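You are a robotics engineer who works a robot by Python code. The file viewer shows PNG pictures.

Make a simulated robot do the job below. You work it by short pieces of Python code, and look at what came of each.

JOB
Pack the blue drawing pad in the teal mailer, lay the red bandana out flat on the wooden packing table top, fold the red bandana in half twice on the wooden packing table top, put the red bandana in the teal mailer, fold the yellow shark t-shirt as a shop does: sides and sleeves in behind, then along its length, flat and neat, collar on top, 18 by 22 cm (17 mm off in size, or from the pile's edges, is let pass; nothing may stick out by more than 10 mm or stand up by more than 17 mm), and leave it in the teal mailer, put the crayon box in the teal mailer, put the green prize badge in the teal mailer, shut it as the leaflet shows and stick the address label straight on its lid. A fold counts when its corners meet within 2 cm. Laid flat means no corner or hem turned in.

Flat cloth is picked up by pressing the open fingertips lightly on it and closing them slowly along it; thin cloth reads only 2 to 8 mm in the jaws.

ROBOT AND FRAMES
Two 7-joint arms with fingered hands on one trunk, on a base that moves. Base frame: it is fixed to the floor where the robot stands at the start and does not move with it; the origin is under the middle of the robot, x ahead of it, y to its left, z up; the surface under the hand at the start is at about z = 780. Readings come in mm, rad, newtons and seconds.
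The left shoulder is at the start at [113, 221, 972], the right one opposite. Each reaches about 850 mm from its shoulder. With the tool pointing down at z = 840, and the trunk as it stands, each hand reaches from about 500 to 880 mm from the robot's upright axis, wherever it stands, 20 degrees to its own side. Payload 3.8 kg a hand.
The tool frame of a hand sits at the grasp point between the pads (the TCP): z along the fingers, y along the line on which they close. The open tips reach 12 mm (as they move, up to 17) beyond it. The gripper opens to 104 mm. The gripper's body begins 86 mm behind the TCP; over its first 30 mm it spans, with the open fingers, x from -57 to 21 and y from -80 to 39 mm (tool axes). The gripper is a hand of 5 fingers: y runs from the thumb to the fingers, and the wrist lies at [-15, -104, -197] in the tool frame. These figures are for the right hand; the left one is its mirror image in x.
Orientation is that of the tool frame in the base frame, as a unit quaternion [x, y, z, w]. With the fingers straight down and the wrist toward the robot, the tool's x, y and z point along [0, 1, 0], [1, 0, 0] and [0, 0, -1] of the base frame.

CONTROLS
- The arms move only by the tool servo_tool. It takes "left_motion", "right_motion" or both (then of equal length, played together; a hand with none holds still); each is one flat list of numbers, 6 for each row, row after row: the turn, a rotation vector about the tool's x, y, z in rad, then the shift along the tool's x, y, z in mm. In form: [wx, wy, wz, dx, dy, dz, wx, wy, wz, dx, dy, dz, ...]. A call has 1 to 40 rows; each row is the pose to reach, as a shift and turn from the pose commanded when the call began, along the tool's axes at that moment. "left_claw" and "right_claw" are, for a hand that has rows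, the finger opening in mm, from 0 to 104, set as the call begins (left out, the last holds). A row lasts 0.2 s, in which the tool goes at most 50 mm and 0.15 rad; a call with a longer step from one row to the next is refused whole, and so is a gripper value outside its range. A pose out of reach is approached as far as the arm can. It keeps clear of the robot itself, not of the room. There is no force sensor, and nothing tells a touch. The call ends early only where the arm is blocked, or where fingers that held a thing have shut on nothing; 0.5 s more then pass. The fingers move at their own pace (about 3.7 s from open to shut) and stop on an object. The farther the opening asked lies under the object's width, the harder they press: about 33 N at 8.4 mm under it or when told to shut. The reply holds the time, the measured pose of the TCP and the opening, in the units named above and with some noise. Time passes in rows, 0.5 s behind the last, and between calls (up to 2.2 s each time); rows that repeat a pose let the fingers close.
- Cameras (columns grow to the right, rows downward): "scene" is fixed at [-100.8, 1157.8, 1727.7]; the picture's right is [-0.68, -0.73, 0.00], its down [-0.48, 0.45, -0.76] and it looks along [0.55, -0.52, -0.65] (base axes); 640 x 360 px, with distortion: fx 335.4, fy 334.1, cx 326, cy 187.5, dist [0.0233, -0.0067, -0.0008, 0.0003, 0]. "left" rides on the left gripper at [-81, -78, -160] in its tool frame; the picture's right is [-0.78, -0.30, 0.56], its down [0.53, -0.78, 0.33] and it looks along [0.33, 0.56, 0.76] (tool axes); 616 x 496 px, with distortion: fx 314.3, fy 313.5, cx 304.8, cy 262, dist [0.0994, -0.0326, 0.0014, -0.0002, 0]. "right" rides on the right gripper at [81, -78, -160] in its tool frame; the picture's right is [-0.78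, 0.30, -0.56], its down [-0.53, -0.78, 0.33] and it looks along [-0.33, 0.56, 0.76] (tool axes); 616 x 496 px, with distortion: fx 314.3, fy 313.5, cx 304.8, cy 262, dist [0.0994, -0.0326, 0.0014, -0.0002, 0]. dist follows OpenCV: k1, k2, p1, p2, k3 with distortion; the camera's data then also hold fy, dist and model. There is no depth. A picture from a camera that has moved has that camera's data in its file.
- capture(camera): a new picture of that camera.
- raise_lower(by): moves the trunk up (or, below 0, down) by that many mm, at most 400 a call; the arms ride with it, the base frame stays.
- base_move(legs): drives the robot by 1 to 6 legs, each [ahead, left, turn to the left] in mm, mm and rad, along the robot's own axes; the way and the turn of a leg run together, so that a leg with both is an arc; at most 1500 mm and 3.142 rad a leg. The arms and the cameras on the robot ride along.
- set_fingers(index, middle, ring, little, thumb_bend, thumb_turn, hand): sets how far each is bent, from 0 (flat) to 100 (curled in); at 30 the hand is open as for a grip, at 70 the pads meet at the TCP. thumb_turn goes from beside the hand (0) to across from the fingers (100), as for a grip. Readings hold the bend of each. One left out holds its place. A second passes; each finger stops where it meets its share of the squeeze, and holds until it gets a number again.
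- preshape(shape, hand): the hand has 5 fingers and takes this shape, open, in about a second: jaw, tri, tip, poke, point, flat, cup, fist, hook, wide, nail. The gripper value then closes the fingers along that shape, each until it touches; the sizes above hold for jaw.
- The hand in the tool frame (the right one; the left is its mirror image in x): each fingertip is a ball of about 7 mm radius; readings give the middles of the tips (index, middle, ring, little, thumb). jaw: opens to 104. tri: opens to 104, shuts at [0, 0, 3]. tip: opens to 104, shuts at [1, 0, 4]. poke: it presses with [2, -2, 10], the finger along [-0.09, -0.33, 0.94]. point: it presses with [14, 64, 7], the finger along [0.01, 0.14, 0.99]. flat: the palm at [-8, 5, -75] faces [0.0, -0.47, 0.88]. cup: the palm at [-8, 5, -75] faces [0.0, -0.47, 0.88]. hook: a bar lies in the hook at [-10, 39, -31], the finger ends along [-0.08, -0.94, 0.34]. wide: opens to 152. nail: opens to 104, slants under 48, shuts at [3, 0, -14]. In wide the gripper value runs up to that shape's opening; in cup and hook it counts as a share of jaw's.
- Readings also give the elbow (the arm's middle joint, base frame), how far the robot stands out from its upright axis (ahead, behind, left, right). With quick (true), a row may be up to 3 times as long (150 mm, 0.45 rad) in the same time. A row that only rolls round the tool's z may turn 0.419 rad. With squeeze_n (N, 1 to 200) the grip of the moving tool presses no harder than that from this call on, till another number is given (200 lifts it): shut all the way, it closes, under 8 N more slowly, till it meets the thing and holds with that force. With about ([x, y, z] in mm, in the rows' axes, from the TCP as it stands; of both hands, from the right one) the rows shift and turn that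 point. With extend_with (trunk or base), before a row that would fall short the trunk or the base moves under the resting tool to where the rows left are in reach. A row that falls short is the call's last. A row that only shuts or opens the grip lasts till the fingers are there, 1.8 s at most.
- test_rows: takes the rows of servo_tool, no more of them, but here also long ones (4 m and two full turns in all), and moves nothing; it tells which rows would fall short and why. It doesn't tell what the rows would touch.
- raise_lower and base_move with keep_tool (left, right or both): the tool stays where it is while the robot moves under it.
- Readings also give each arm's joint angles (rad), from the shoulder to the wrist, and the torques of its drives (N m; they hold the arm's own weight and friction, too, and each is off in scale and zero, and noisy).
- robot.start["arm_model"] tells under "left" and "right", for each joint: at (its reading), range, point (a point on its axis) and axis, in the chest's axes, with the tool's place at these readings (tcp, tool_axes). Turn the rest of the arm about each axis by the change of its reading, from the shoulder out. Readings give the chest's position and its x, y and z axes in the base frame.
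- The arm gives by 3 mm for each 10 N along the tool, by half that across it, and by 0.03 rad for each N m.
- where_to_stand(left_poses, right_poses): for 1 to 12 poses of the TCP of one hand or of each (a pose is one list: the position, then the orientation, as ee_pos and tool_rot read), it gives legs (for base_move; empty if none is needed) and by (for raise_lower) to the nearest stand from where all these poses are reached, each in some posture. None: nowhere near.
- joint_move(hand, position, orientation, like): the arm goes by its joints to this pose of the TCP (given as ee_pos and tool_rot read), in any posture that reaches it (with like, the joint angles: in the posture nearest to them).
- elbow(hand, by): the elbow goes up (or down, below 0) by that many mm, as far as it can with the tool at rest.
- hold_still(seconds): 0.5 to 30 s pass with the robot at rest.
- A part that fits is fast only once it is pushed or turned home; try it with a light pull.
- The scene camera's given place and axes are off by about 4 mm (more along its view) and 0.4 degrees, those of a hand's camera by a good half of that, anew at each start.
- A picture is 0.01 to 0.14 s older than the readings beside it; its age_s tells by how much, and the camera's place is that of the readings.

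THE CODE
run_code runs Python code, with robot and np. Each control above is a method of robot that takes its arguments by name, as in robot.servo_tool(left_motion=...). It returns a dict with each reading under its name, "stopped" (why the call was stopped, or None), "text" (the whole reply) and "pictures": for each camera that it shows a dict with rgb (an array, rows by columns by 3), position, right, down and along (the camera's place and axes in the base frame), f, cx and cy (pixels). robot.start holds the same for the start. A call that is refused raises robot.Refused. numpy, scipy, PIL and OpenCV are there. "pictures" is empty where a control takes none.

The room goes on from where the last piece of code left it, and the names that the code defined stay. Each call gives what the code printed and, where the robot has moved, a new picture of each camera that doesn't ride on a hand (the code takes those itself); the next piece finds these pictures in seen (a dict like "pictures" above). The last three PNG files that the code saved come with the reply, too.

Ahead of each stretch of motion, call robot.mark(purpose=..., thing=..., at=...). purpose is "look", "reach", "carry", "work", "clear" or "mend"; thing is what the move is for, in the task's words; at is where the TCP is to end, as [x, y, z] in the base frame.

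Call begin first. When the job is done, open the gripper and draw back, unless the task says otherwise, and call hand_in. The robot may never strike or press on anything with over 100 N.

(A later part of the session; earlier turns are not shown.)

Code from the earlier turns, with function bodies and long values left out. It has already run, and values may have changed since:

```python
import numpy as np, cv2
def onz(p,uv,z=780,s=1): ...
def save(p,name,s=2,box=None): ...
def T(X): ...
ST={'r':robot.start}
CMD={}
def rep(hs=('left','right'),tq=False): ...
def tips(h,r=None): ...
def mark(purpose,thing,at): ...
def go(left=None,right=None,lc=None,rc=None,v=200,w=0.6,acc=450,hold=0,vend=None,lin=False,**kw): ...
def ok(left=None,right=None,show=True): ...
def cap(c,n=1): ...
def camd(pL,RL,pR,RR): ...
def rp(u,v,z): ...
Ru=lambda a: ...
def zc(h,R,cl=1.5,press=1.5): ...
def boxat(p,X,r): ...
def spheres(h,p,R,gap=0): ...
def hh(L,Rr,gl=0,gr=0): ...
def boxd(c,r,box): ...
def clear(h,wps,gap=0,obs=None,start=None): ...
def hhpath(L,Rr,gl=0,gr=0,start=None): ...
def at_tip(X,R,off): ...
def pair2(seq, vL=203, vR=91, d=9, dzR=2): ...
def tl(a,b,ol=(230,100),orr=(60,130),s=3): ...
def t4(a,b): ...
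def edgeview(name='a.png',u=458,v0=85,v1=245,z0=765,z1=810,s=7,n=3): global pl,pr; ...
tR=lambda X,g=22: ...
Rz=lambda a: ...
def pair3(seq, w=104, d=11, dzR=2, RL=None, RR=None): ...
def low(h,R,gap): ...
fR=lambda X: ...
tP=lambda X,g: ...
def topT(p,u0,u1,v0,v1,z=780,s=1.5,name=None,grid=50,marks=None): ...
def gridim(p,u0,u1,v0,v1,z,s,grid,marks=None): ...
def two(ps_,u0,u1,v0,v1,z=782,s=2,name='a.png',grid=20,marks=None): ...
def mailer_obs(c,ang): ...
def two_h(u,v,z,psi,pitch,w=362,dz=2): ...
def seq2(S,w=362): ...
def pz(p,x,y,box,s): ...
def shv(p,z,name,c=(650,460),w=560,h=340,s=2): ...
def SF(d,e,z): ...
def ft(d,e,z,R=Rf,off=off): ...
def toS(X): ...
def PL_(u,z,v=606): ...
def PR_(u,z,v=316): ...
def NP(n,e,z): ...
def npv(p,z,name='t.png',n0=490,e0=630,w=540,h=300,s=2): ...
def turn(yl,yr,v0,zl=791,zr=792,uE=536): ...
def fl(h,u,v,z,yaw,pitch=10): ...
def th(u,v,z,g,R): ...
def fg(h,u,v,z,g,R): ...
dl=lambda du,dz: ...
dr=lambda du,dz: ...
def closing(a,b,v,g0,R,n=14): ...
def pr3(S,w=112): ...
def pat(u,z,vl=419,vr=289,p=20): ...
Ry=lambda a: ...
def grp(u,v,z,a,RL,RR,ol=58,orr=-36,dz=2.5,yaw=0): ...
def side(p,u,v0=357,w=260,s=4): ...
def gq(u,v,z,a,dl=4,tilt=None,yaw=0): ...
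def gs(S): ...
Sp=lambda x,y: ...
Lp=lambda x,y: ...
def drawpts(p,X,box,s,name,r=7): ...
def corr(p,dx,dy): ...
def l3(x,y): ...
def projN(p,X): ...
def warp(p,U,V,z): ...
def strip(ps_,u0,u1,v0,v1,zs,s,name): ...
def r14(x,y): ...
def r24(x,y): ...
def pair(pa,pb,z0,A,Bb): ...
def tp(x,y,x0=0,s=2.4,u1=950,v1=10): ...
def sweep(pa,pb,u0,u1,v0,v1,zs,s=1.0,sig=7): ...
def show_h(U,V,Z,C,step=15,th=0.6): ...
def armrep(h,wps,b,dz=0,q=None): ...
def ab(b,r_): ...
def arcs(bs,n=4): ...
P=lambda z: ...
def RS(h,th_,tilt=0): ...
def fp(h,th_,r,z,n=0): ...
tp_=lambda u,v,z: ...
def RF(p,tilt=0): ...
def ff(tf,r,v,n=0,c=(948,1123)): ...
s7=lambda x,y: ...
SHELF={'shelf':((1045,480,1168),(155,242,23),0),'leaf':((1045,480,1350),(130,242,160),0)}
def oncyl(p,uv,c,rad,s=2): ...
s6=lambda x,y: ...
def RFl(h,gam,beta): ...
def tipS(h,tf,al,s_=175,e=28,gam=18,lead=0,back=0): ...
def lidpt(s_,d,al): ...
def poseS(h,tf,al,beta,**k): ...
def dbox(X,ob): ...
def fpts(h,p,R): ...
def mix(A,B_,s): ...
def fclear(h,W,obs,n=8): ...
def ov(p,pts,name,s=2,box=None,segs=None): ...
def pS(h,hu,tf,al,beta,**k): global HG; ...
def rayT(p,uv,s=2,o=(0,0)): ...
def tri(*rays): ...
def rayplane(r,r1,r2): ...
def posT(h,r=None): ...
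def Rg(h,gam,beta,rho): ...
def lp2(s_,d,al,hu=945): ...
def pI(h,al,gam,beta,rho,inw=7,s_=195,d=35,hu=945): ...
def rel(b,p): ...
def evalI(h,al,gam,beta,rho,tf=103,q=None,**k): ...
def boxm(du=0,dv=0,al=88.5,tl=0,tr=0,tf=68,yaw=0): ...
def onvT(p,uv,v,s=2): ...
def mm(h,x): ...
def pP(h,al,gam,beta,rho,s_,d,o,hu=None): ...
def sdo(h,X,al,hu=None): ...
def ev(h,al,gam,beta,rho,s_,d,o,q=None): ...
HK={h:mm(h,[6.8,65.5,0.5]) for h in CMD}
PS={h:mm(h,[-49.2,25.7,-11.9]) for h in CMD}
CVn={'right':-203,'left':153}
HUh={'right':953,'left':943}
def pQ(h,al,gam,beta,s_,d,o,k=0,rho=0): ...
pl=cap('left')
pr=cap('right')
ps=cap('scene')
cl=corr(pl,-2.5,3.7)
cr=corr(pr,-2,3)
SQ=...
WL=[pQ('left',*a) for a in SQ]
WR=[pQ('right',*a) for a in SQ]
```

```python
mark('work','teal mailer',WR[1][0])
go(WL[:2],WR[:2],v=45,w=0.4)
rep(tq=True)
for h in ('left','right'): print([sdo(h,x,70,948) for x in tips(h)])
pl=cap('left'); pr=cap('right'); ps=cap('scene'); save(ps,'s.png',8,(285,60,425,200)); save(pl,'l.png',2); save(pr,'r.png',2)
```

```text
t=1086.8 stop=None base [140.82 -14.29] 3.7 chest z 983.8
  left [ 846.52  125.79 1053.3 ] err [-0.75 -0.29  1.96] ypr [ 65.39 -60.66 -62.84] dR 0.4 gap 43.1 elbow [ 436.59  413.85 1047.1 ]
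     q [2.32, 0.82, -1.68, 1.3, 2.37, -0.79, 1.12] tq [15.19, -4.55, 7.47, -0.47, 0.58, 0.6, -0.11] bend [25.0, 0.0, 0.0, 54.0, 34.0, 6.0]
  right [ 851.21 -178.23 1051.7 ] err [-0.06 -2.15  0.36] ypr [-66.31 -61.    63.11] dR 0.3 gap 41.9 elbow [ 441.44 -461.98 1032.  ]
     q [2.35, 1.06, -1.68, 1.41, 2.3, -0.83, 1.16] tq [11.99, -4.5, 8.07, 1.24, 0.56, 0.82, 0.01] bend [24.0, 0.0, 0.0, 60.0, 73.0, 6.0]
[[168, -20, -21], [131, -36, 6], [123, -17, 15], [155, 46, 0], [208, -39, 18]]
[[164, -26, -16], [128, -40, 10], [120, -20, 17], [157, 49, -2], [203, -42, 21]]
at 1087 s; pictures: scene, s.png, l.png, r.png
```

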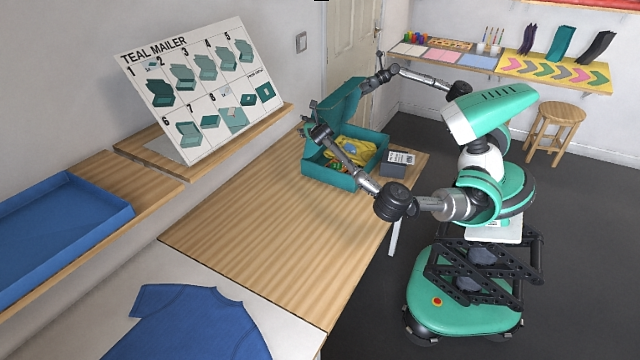

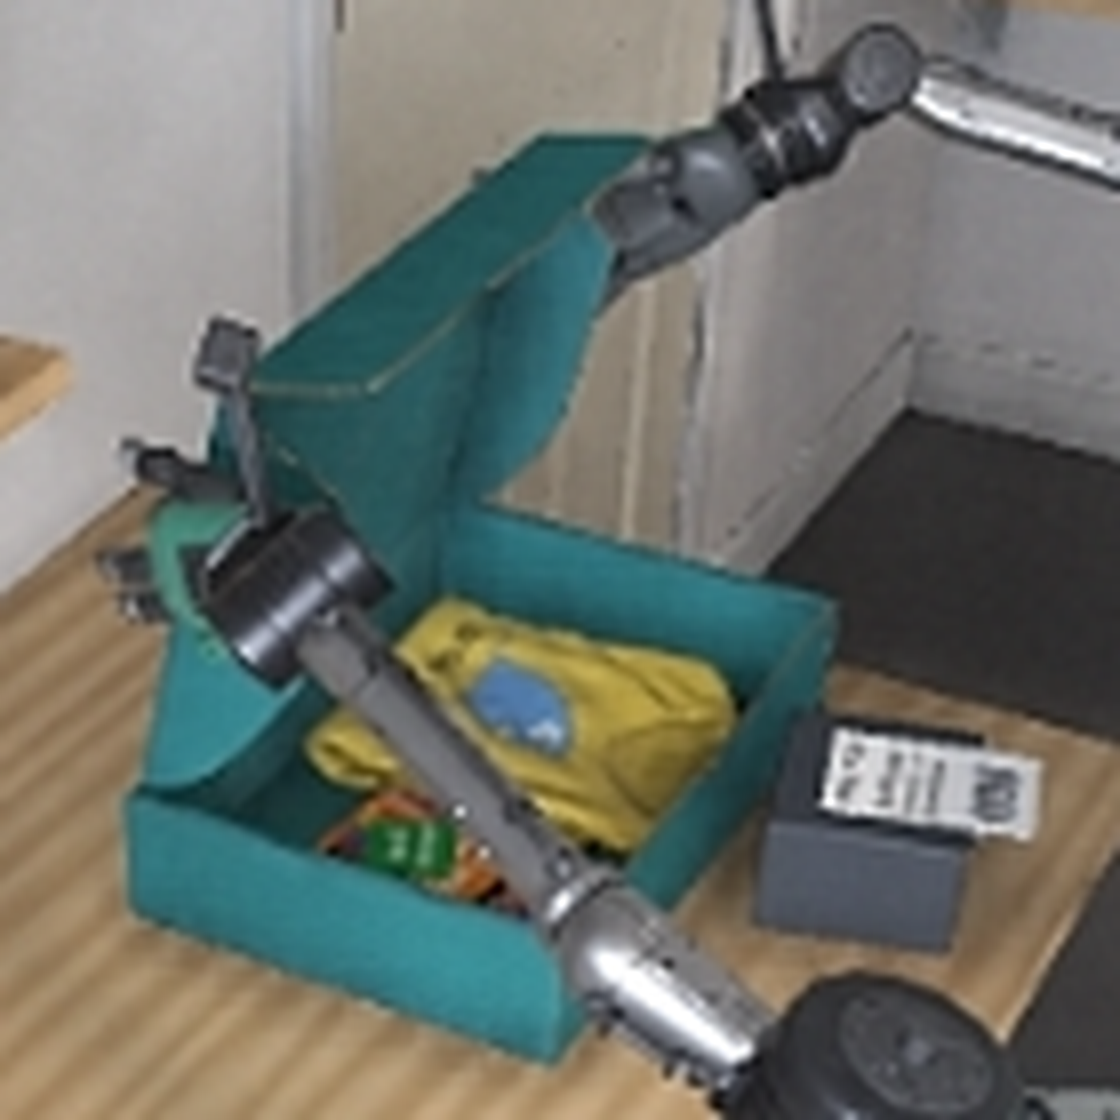

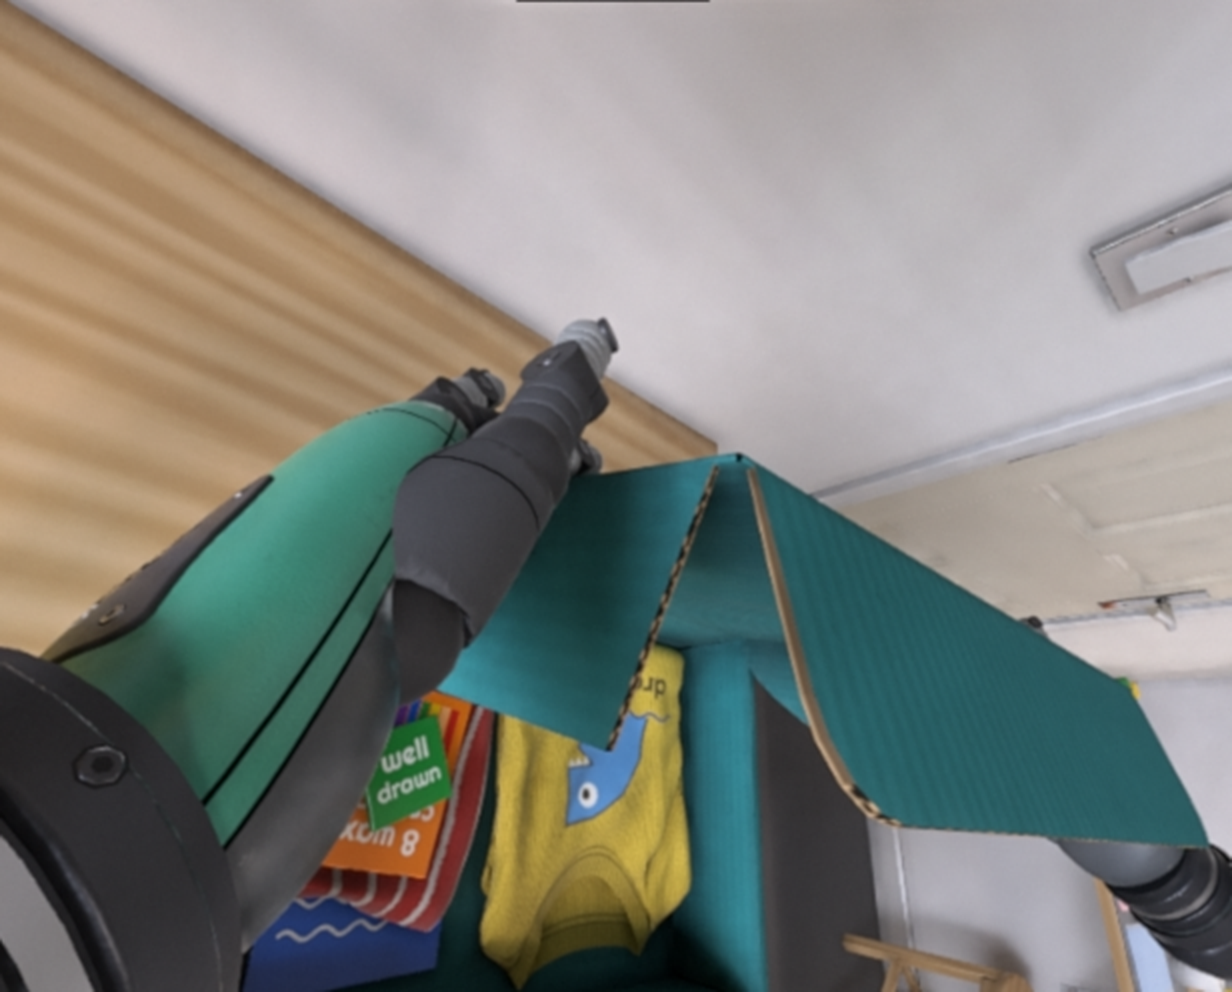

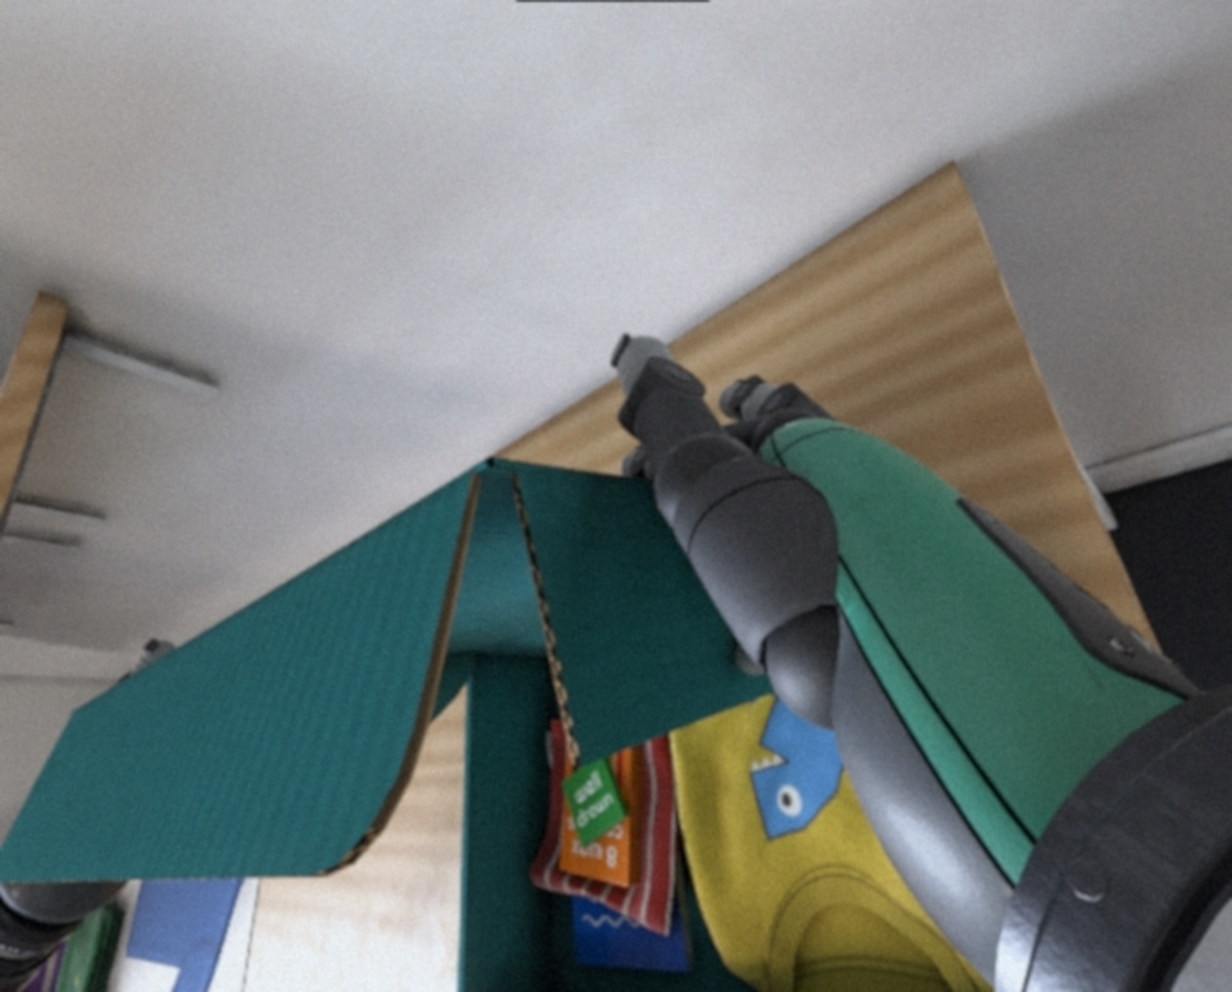

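```python
cl=corr(pl,-2.5,3.7); cr=corr(pr,-2,3)
print('R hinge',T(onz(cl,(748,643),869,2)),' L hinge',T(onz(cr,(470,655),869,2)))
HUh={'right':945,'left':943}
SQ=[(62,25,30,158,46,-3,0),(54,25,31,162,45,-3,0),(45,25,32,168,43,-3,0)]
WL=[pQ('left',*a) for a in SQ]; WR=[pQ('right',*a) for a in SQ]
ok(WL,WR)
mark('work','teal mailer',WR[-1][0])
go(WL,WR,v=45,w=0.4)
rep(tq=True)
for h in ('left','right'): print([sdo(h,x,45,944) for x in tips(h)])
pl=cap('left'); pr=cap('right'); ps=cap('scene'); save(ps,'s.png',8,(285,60,425,200)); save(pl,'l.png',2); save(pr,'r.png',2)
```

```text
R hinge [ 937.19 -200.92  869.  ]  L hinge [932.78 143.   869.  ]
t=1089.2 stop=None base [140.82 -14.29] 3.8 chest z 984.3
  left [ 794.98  124.81 1009.8 ] err [0.06 0.56 0.83] ypr [ 64.78 -60.65 -58.06] dR 0.2 gap 40.5 elbow [ 402.17  444.78 1038.  ]
     q [2.34, 0.98, -1.74, 1.57, 2.28, -0.76, 1.25] tq [14.7, -3.68, 8.43, -0.23, 0.55, 0.75, -0.01] bend [20.0, 0.0, 0.0, 59.0, 34.0, 6.0]
  right [ 797.57 -175.92 1009.3 ] err [ 0.65 -1.67  0.33] ypr [-64.36 -60.27  58.22] dR 0.4 gap 41.6 elbow [ 404.81 -488.29 1019.9 ]
     q [2.39, 1.22, -1.75, 1.66, 2.23, -0.82, 1.26] tq [10.01, -4.8, 8.13, -0.1, 0.62, 0.57, 0.06] bend [24.0, 0.0, 0.0, 61.0, 73.0, 6.0]
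[[139, -25, -18], [105, -17, 6], [108, 3, 15], [173, 49, -3], [171, -58, 15]]
[[142, -23, -21], [103, -20, 8], [105, 2, 16], [173, 43, -3], [167, -58, 17]]
at 1089 s; pictures: scene, s.png, l.png, r.png
```

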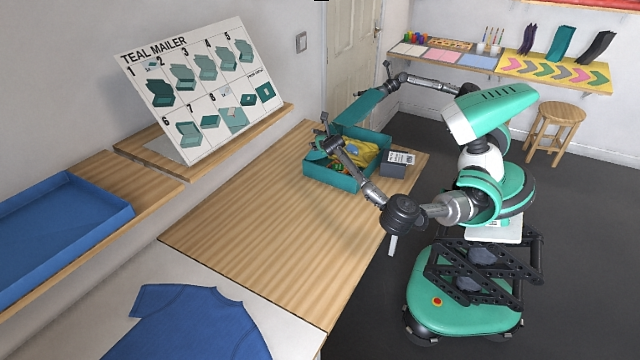

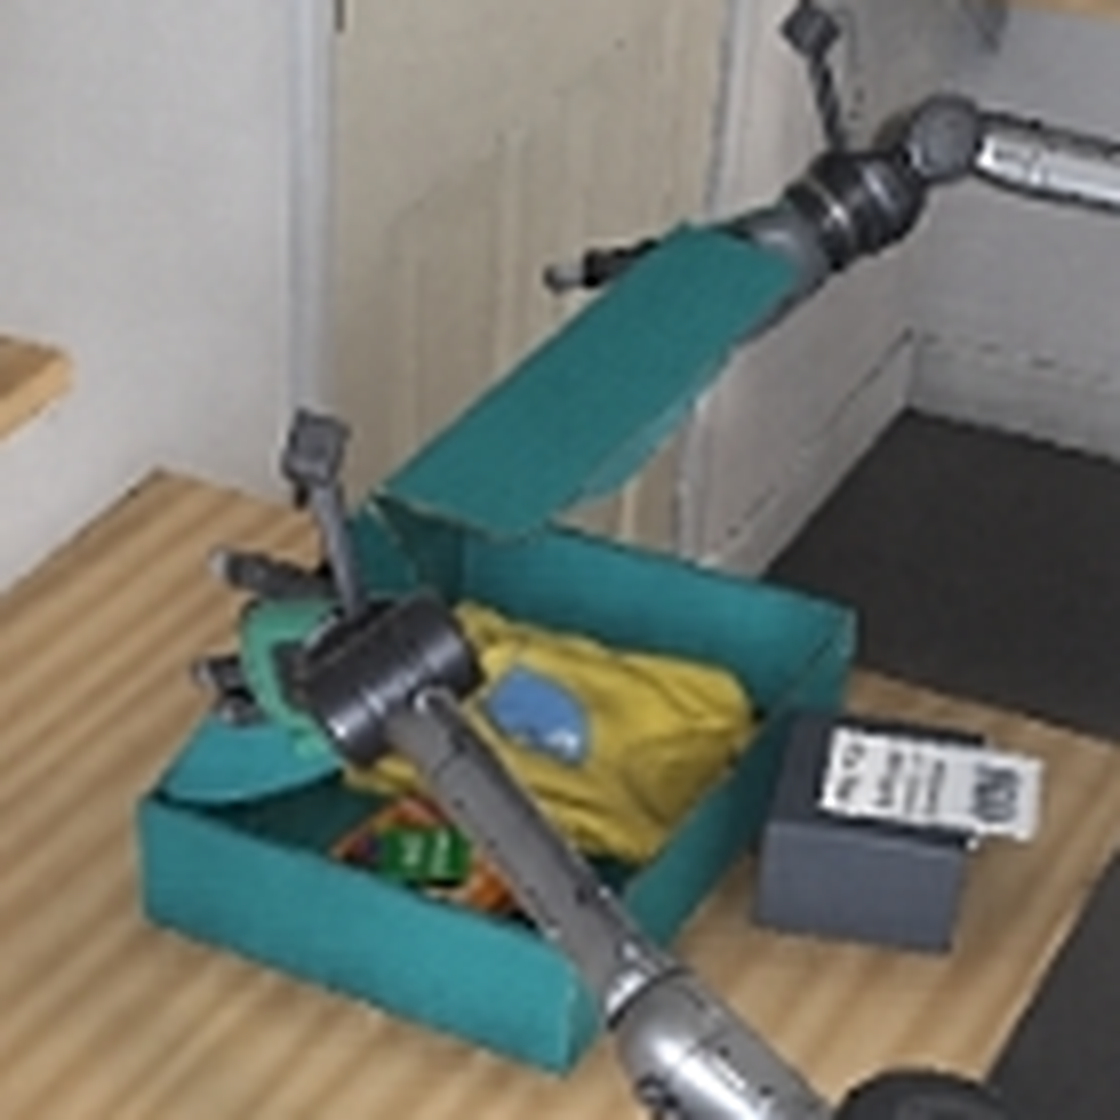

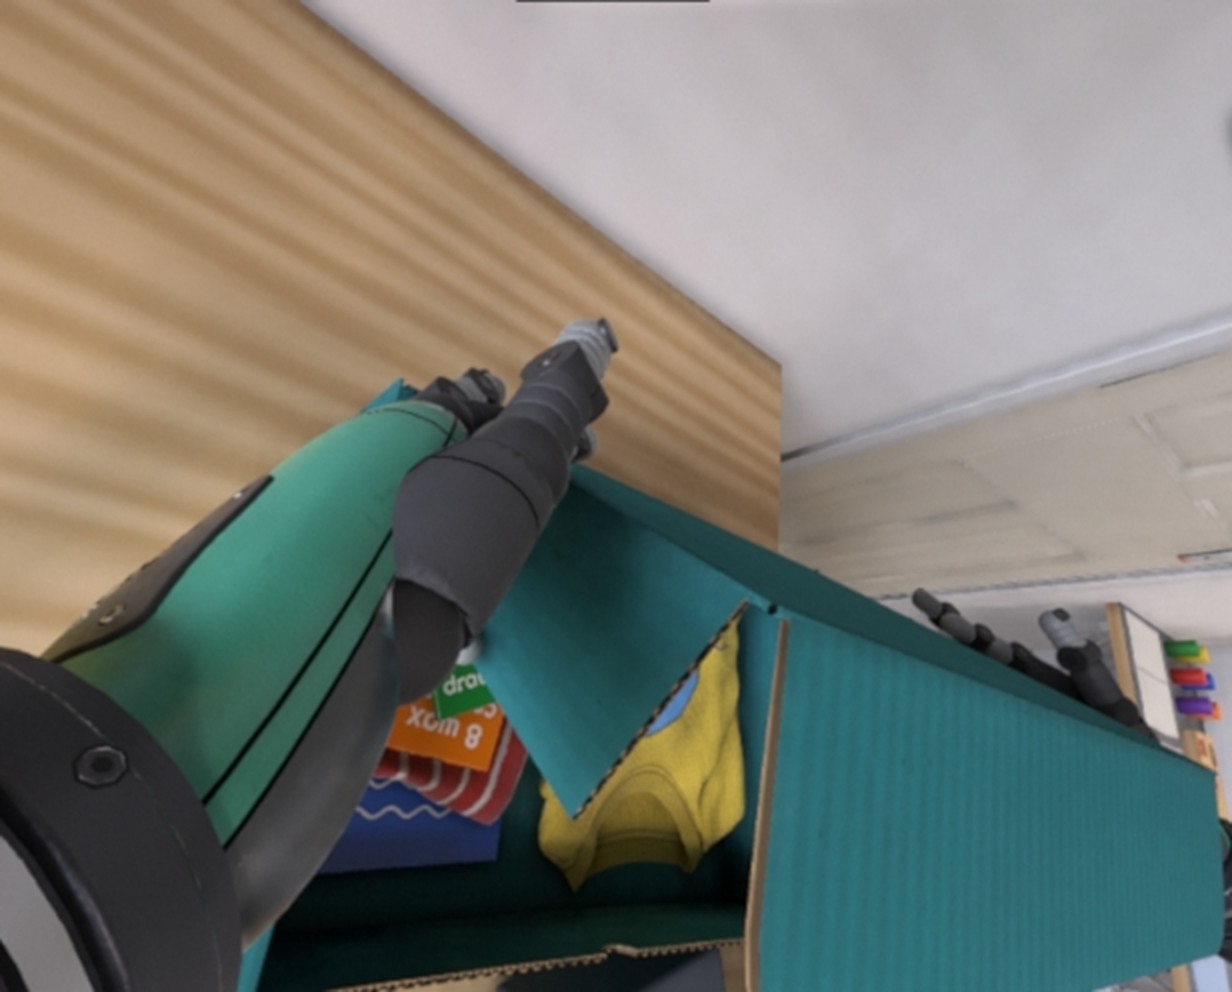

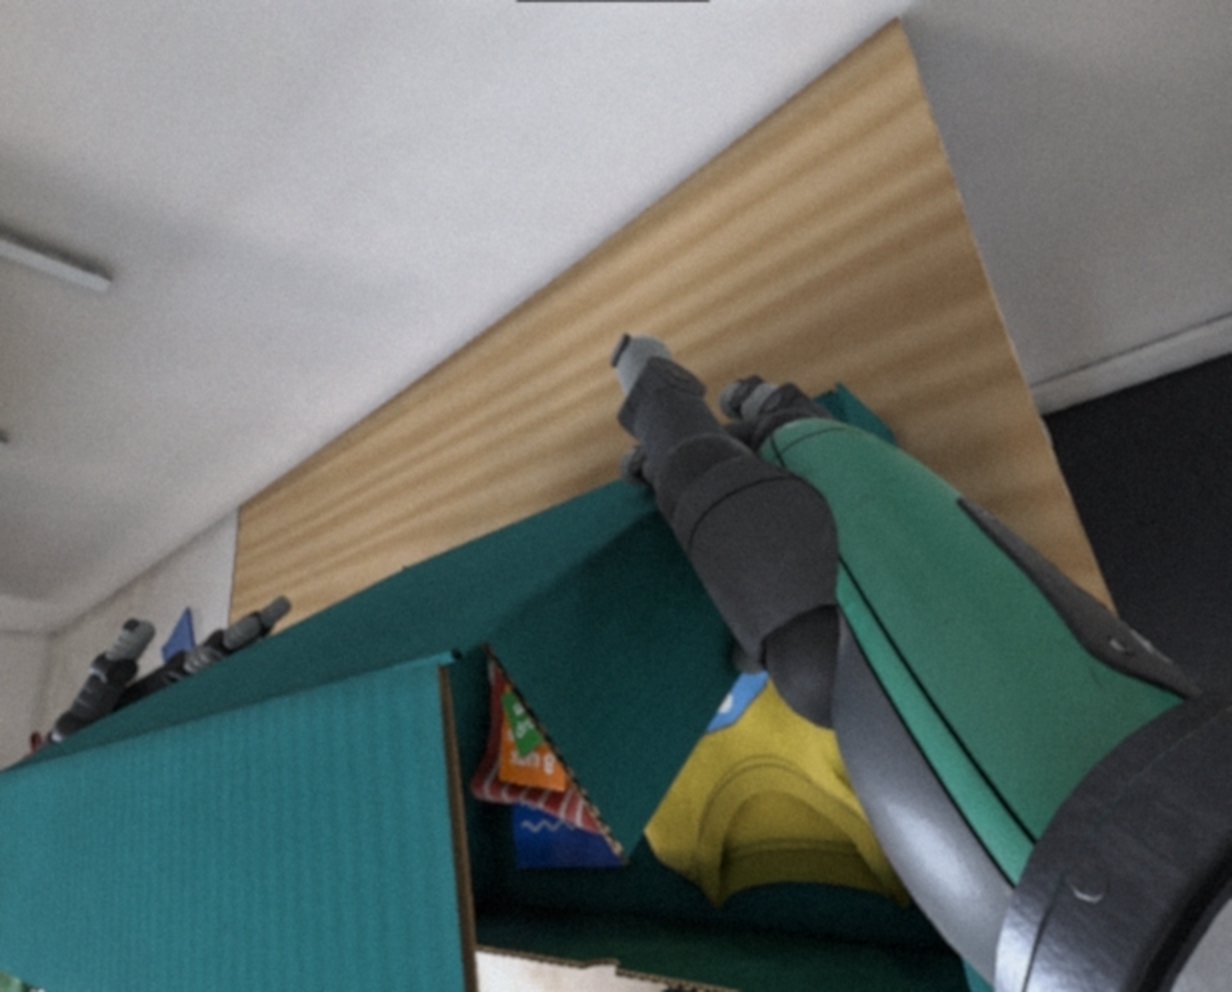

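```python
cl=corr(pl,-2.5,3.7); cr=corr(pr,-2,3)
Rc=tri(rayT(cl,(1215,770)),rayT(cr,(456,655))); print('R corner',Rc)
print('L corner',onvT(cl,(773,607),152))
print('hinge outer L',T(onz(cl,(403,380),868,2)),' R',T(onz(cr,(838,385),868,2)))
print('front wall',[T(onz(cl,x,867,2)) for x in ((335,988),(607,955),(745,942))],[T(onz(cr,x,867,2)) for x in ((478,948),(615,968),(735,988))])
print(tips('left'),tips('right'))
M=boxm(-22,3,50,103,103)
ov(ps,M,'s.png',8,(285,60,425,200));ov(cl,M,'l.png'); ov(cr,M,'r.png')
```

```text
R corner (array([ 790.17, -202.63, 1083.27]), [3.8, 3.8])
L corner [ 791.48  152.   1083.24]
hinge outer L [926.65 164.17 868.  ]  R [ 921.46 -223.63  868.  ]
front wall [array([668.71, 129.12, 867.  ]), array([667.47, -10.51, 867.  ]), array([ 666.41, -123.78,  867.  ])] [array([668.32,  65.19, 867.  ]), array([667.07, -43.17, 867.  ]), array([ 666.14, -112.45,  867.  ])]
[[ 863.2   135.2   986.23]
 [ 881.81  159.15  956.76]
 [ 865.55  168.17  943.7 ]
 [ 786.75  150.07  957.99]
 [ 864.14  168.5  1031.54]] [[ 860.2  -182.46  986.89]
 [ 885.28 -210.98  956.53]
 [ 868.24 -218.92  943.01]
 [ 790.99 -200.3   962.34]
 [ 866.57 -219.57 1029.4 ]]
at 1089 s; pictures: s.png, l.png, r.png
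```

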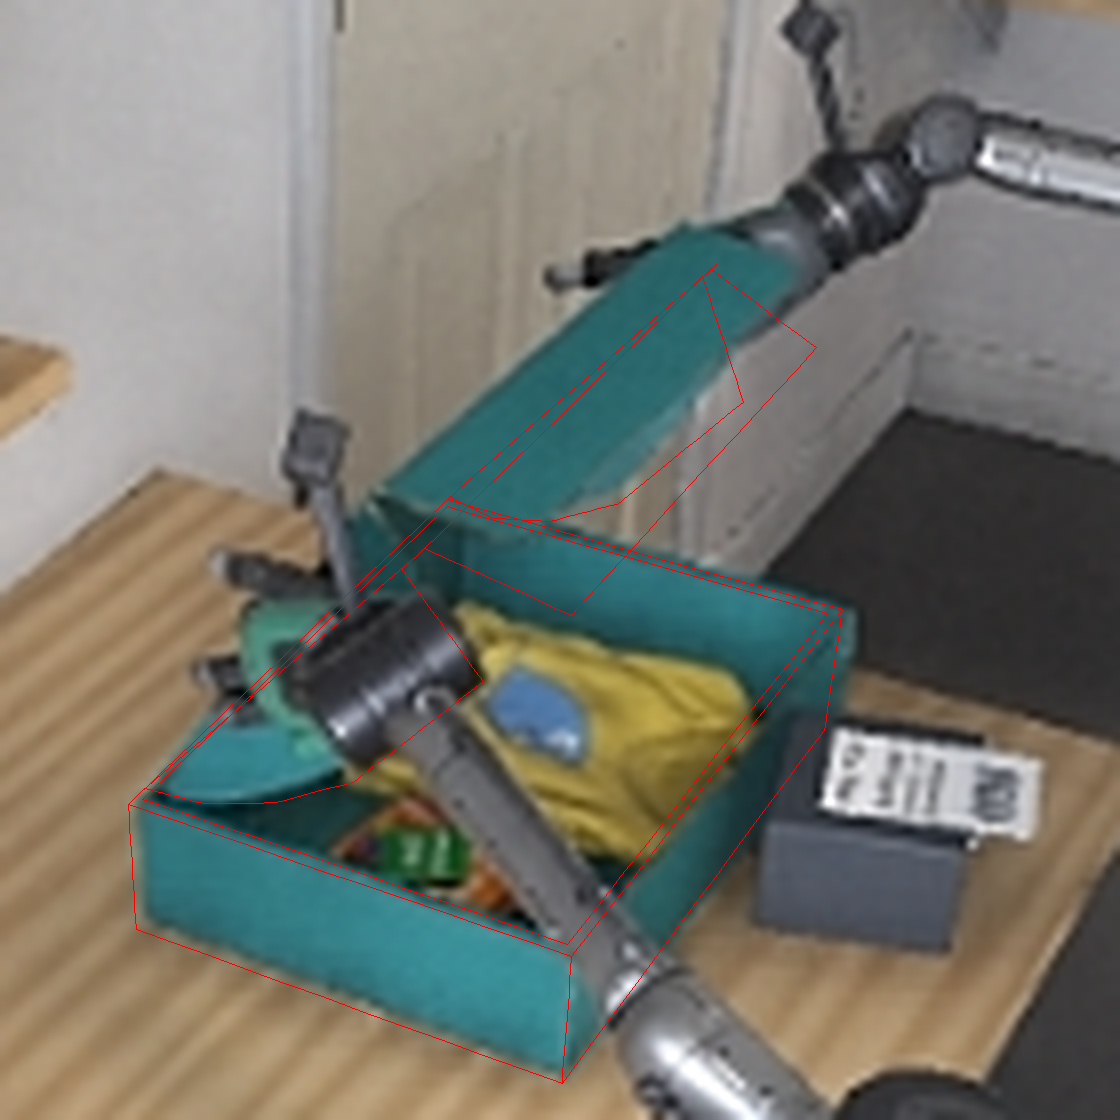

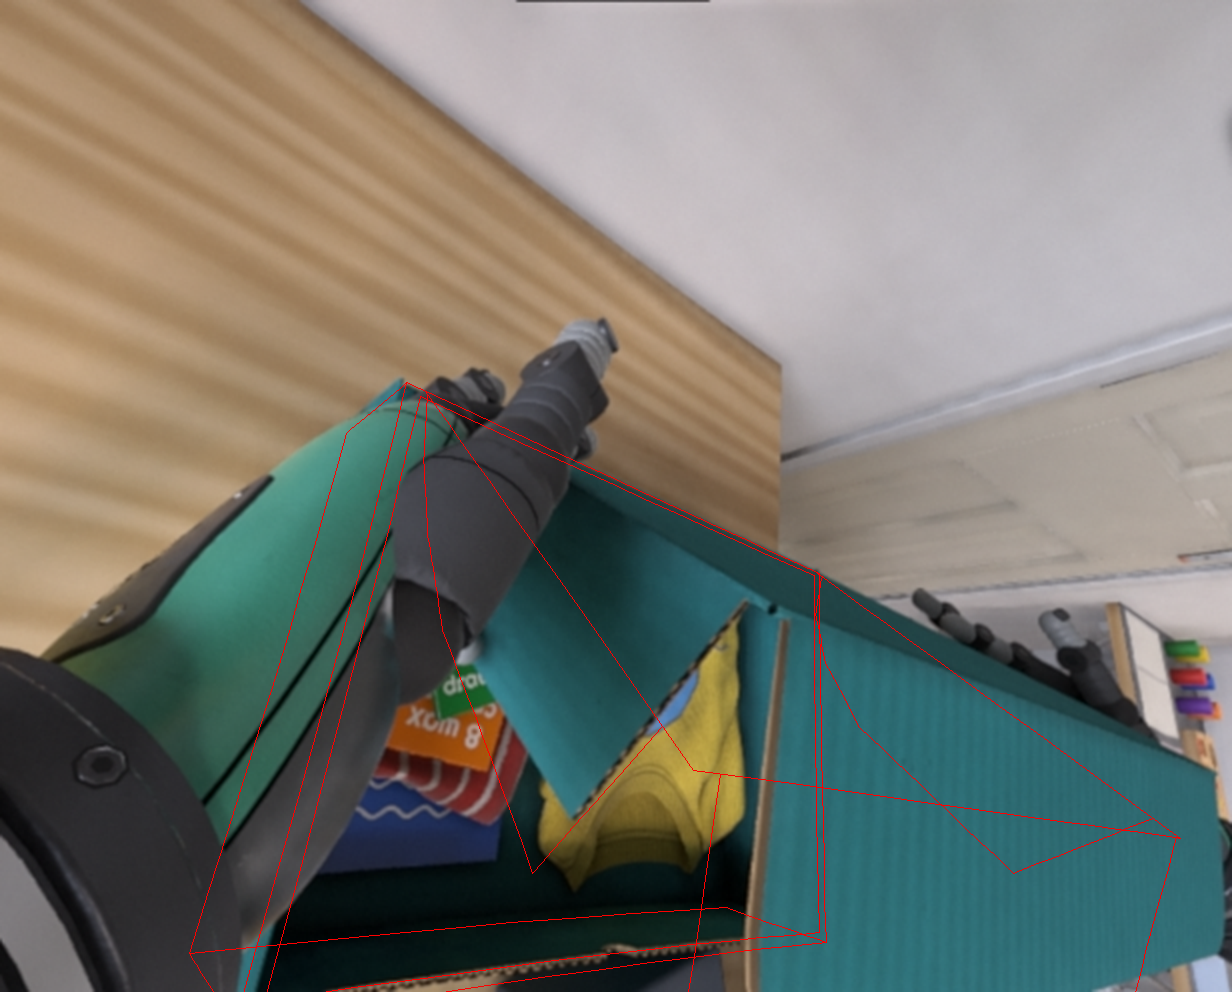

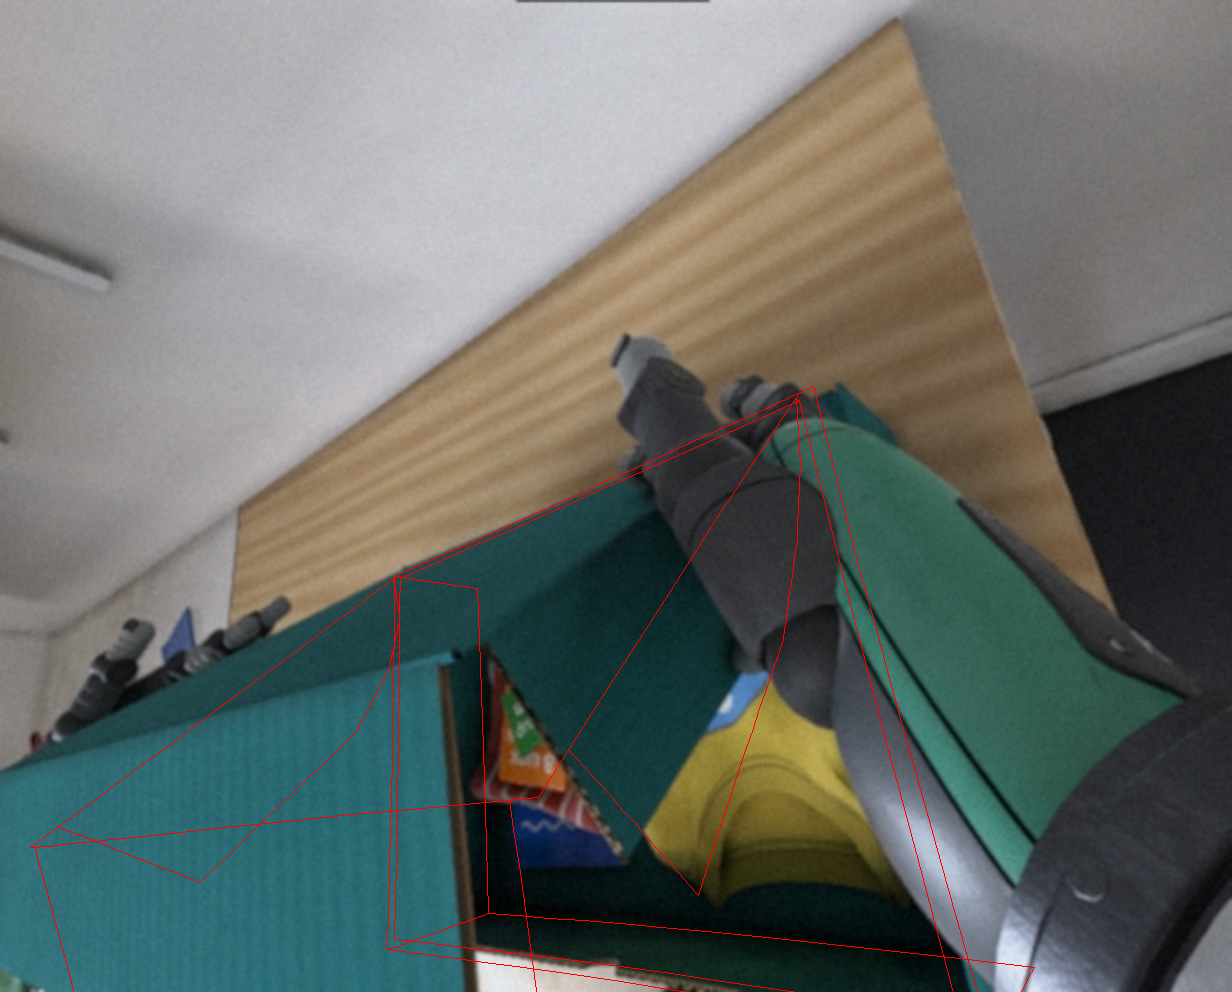

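```python
mark('work','teal mailer',CMD['right'][0])
for h in ('left','right'):
    ST['r']=robot.set_fingers(index=33,little=57,hand=h)
rep(tq=True)
print(tips('left'),tips('right'))
pl=cap('left'); pr=cap('right'); ps=cap('scene'); save(ps,'s.png',8,(285,60,425,200)); save(pl,'l.png',2); save(pr,'r.png',2)
```

```text
t=1092.0 stop=None base [140.82 -14.29] 3.8 chest z 984.3
  left [ 794.57  124.52 1009.3 ] err [-0.35  0.27  0.33] ypr [ 64.55 -60.36 -57.94] dR 0.4 gap 45.8 elbow [ 402.23  444.66 1038.  ]
     q [2.34, 0.98, -1.74, 1.58, 2.28, -0.76, 1.26] tq [14.8, -4.69, 8.49, -0.41, 0.65, 1.01, -0.01] bend [31.0, 0.0, 0.0, 57.0, 34.0, 6.0]
  right [ 797.9  -176.54 1009.  ] err [ 0.97 -2.3   0.03] ypr [-65.12 -60.92  58.08] dR 0.2 gap 45.4 elbow [ 404.71 -488.26 1019.9 ]
     q [2.39, 1.22, -1.75, 1.66, 2.23, -0.82, 1.26] tq [11.02, -5.63, 8.86, 1.52, 0.87, 0.74, -0.05] bend [31.0, 0.0, 0.0, 55.0, 73.0, 6.0]
[[ 847.78  127.57  986.53]
 [ 881.35  159.08  956.32]
 [ 865.08  168.13  943.29]
 [ 791.76  151.06  957.03]
 [ 863.73  168.17 1031.14]] [[ 850.06 -178.25  987.98]
 [ 885.22 -211.71  955.67]
 [ 868.08 -219.52  942.19]
 [ 793.76 -202.56  955.83]
 [ 866.82 -220.55 1028.58]]
at 1092 s; pictures: scene, s.png, l.png, r.png
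```

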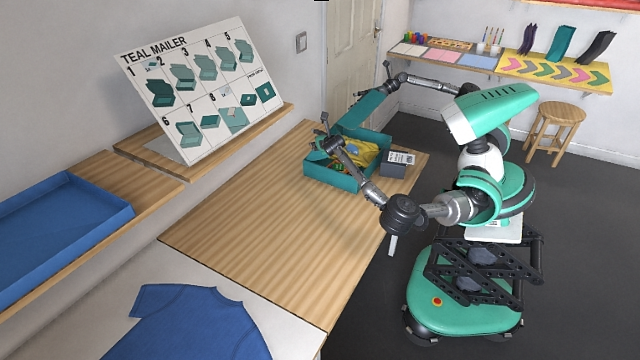

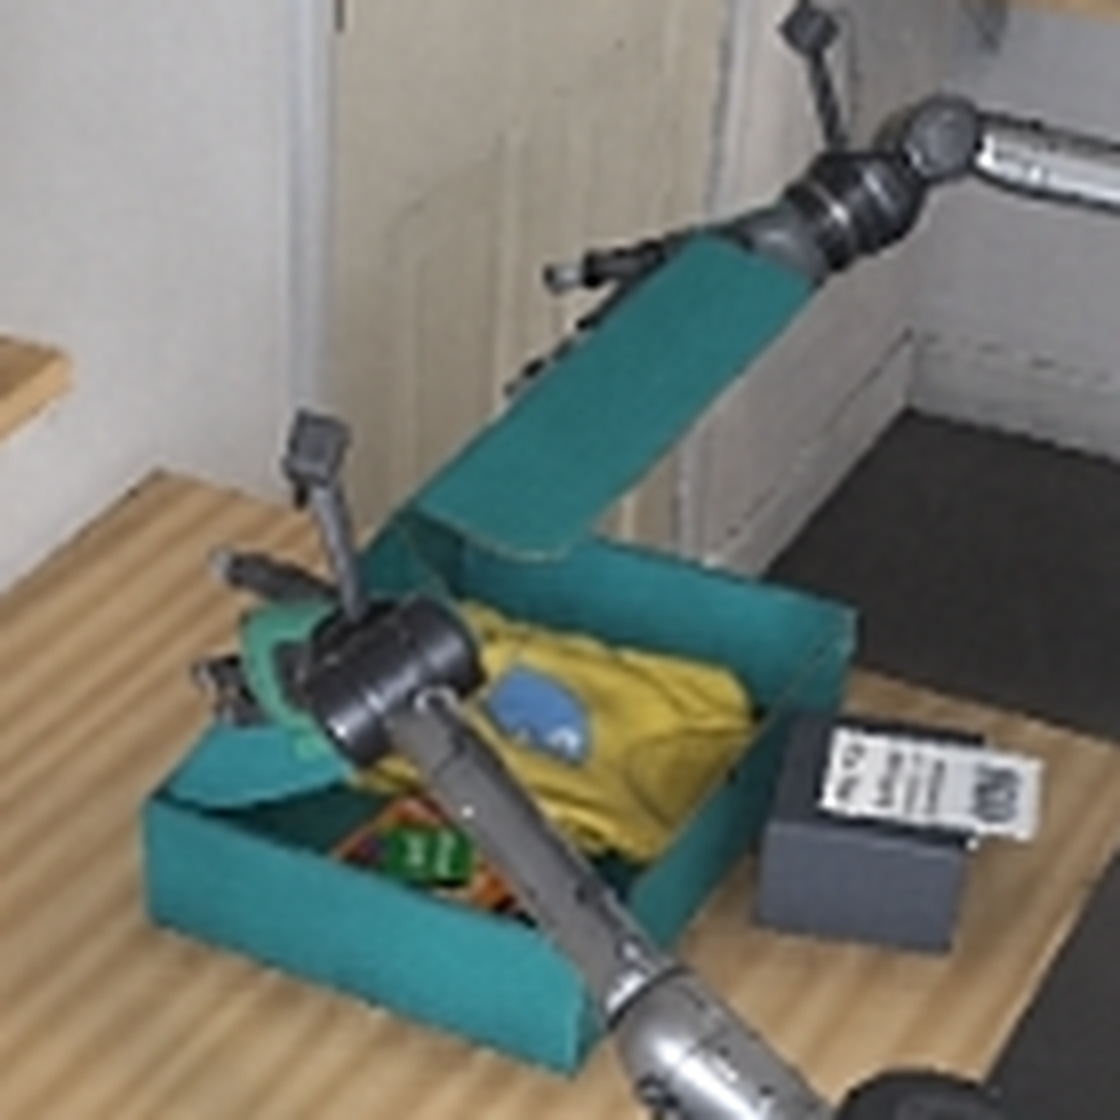

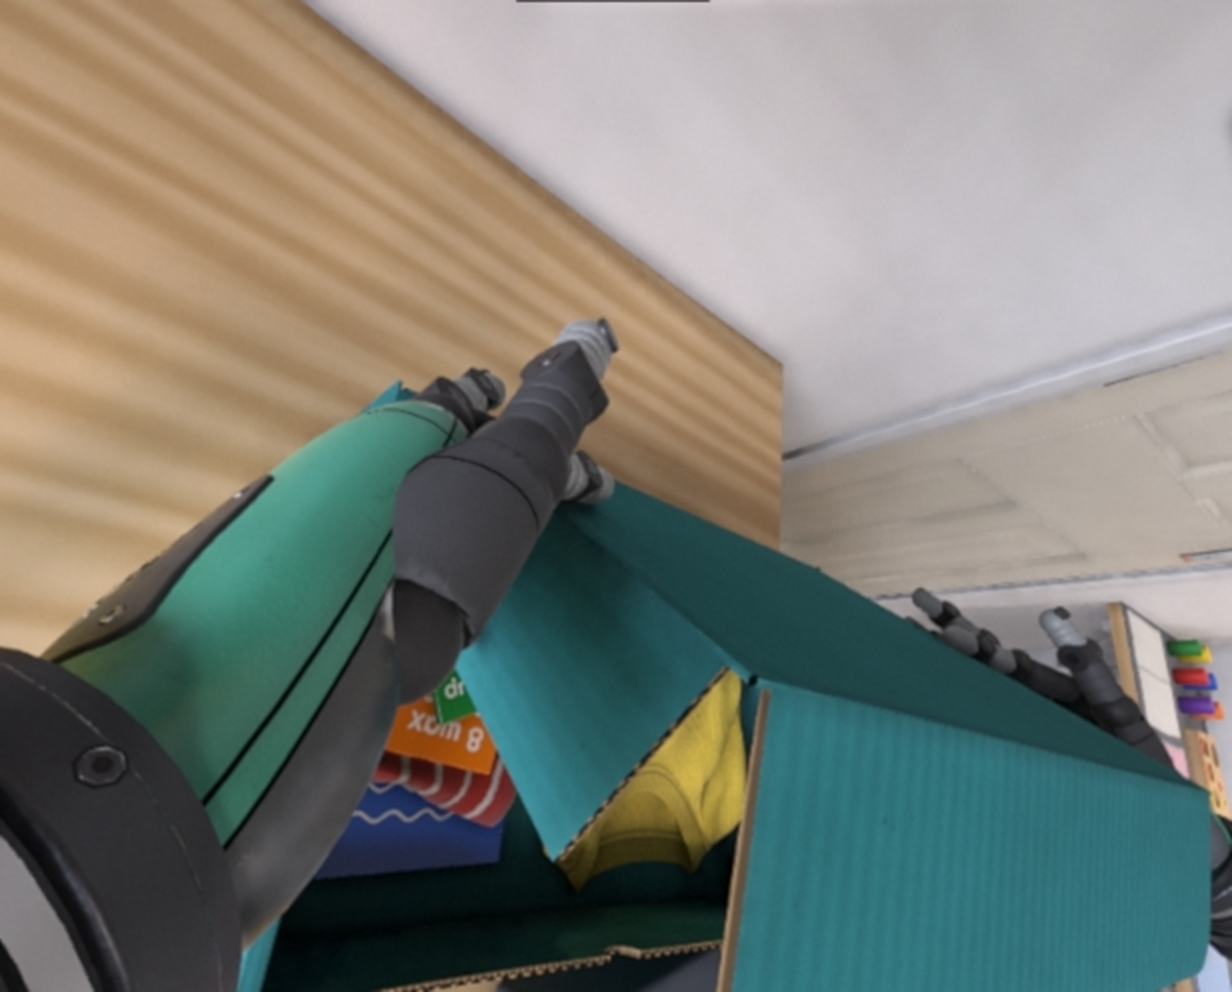

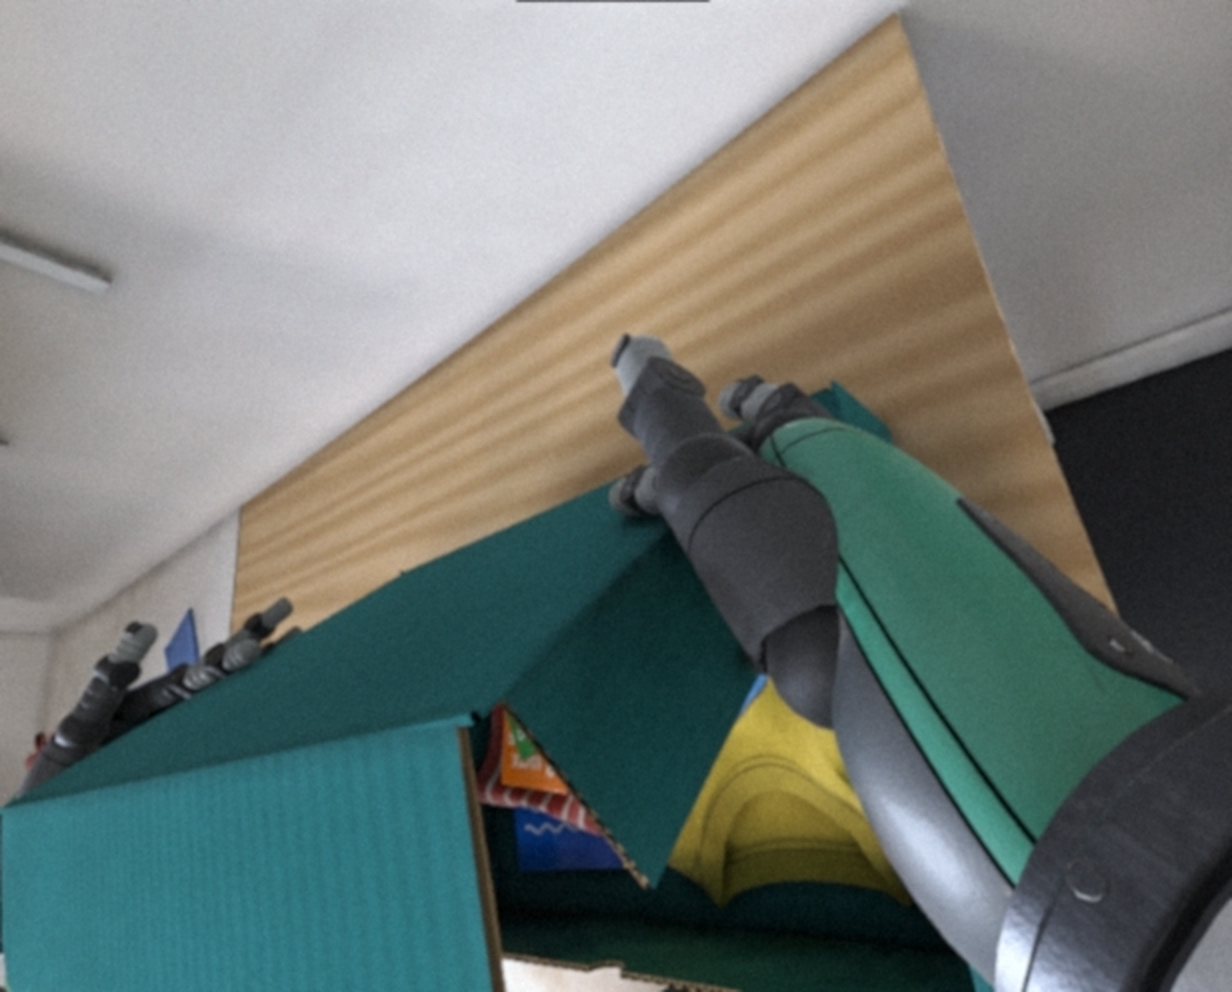

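```python
cl=corr(pl,-2.5,3.7); cr=corr(pr,-2,3)
print('R corner',tri(rayT(cl,(1207,791)),rayT(cr,(476,717))),'L corner',tri(rayT(cl,(753,680)),rayT(cr,(3,808))))
print('hinge outer L',T(onz(cl,(400,381),868,2)),' R',T(onz(cr,(835,382),868,2)))
HK={h:mm(h,[6.5,57.5,3.5]) for h in CMD}; PS={h:mm(h,[-49.2,26.5,-11.9]) for h in CMD}
for h in CMD: print(h,[sdo(h,CMD[h][0]+CMD[h][1]@x,54,922) for x in (HK[h],PS[h])])
def pH(h,al,gam,beta,s_,d,o,hu=922):
    sg=1 if h=='right' else -1; q=lp2(s_,d,al,hu); R=Rg(h,gam,beta,0)
    return (np.array([q[0],CVn[h]-sg*o,q[1]])-R@HK[h],R)
SQ=[(47,25,31,136,-10,-27),(40,25,30,135,-10,-26),(34,25,29,135,-10,-24),(28,25,28,135,-10,-20)]
WL=[pH('left',*a) for a in SQ]; WR=[pH('right',*a) for a in SQ]
for h,W in (('left',WL),('right',WR)):
    for a,(p,R) in zip(SQ,W): print(h,np.round(p),[sdo(h,p+R@x,a[0],922) for x in (PS[h],HK[h],mm(h,[-11,106,-20]),mm(h,[-33,98,-24]),mm(h,[41,56,-47]))],np.round((p+R@mm(h,[-33,98,-24]))[2]))
ok(WL,WR)
```

```text
R corner (array([ 780.15, -203.66, 1078.24]), [3.9, 3.9]) L corner (array([ 779.6 ,  152.56, 1079.6 ]), [1.9, 1.9])
hinge outer L [925.18 165.54 868.  ]  R [ 922.68 -223.13  868.  ]
left [[138, -9, -26], [146, 51, -3]]
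right [[137, -11, -26], [145, 50, -3]]
left [783. 124. 997.] [[151, 50, -4], [136, -10, -27], [90, -14, 6], [91, 8, 13], [158, -50, 14]] 931.0
left [771. 125. 985.] [[156, 48, -3], [135, -10, -26], [88, -9, 6], [92, 13, 14], [152, -52, 16]] 919.0
left [761. 127. 973.] [[161, 46, -1], [135, -10, -24], [89, -5, 8], [94, 17, 16], [148, -53, 18]] 909.0
left [753. 131. 961.] [[165, 44, 3], [135, -10, -20], [89, 0, 12], [97, 21, 19], [144, -53, 22]] 897.0
right [ 783. -174.  997.] [[151, 50, -4], [136, -10, -27], [90, -14, 6], [91, 8, 13], [158, -50, 14]] 931.0
right [ 771. -175.  985.] [[156, 48, -3], [135, -10, -26], [88, -9, 6], [92, 13, 14], [152, -52, 16]] 919.0
right [ 761. -177.  973.] [[161, 46, -1], [135, -10, -24], [89, -5, 8], [94, 17, 16], [148, -53, 18]] 909.0
right [ 753. -181.  961.] [[165, 44, 3], [135, -10, -20], [89, 0, 12], [97, 21, 19], [144, -53, 22]] 897.0
at 1092 s; pictures: scene
```

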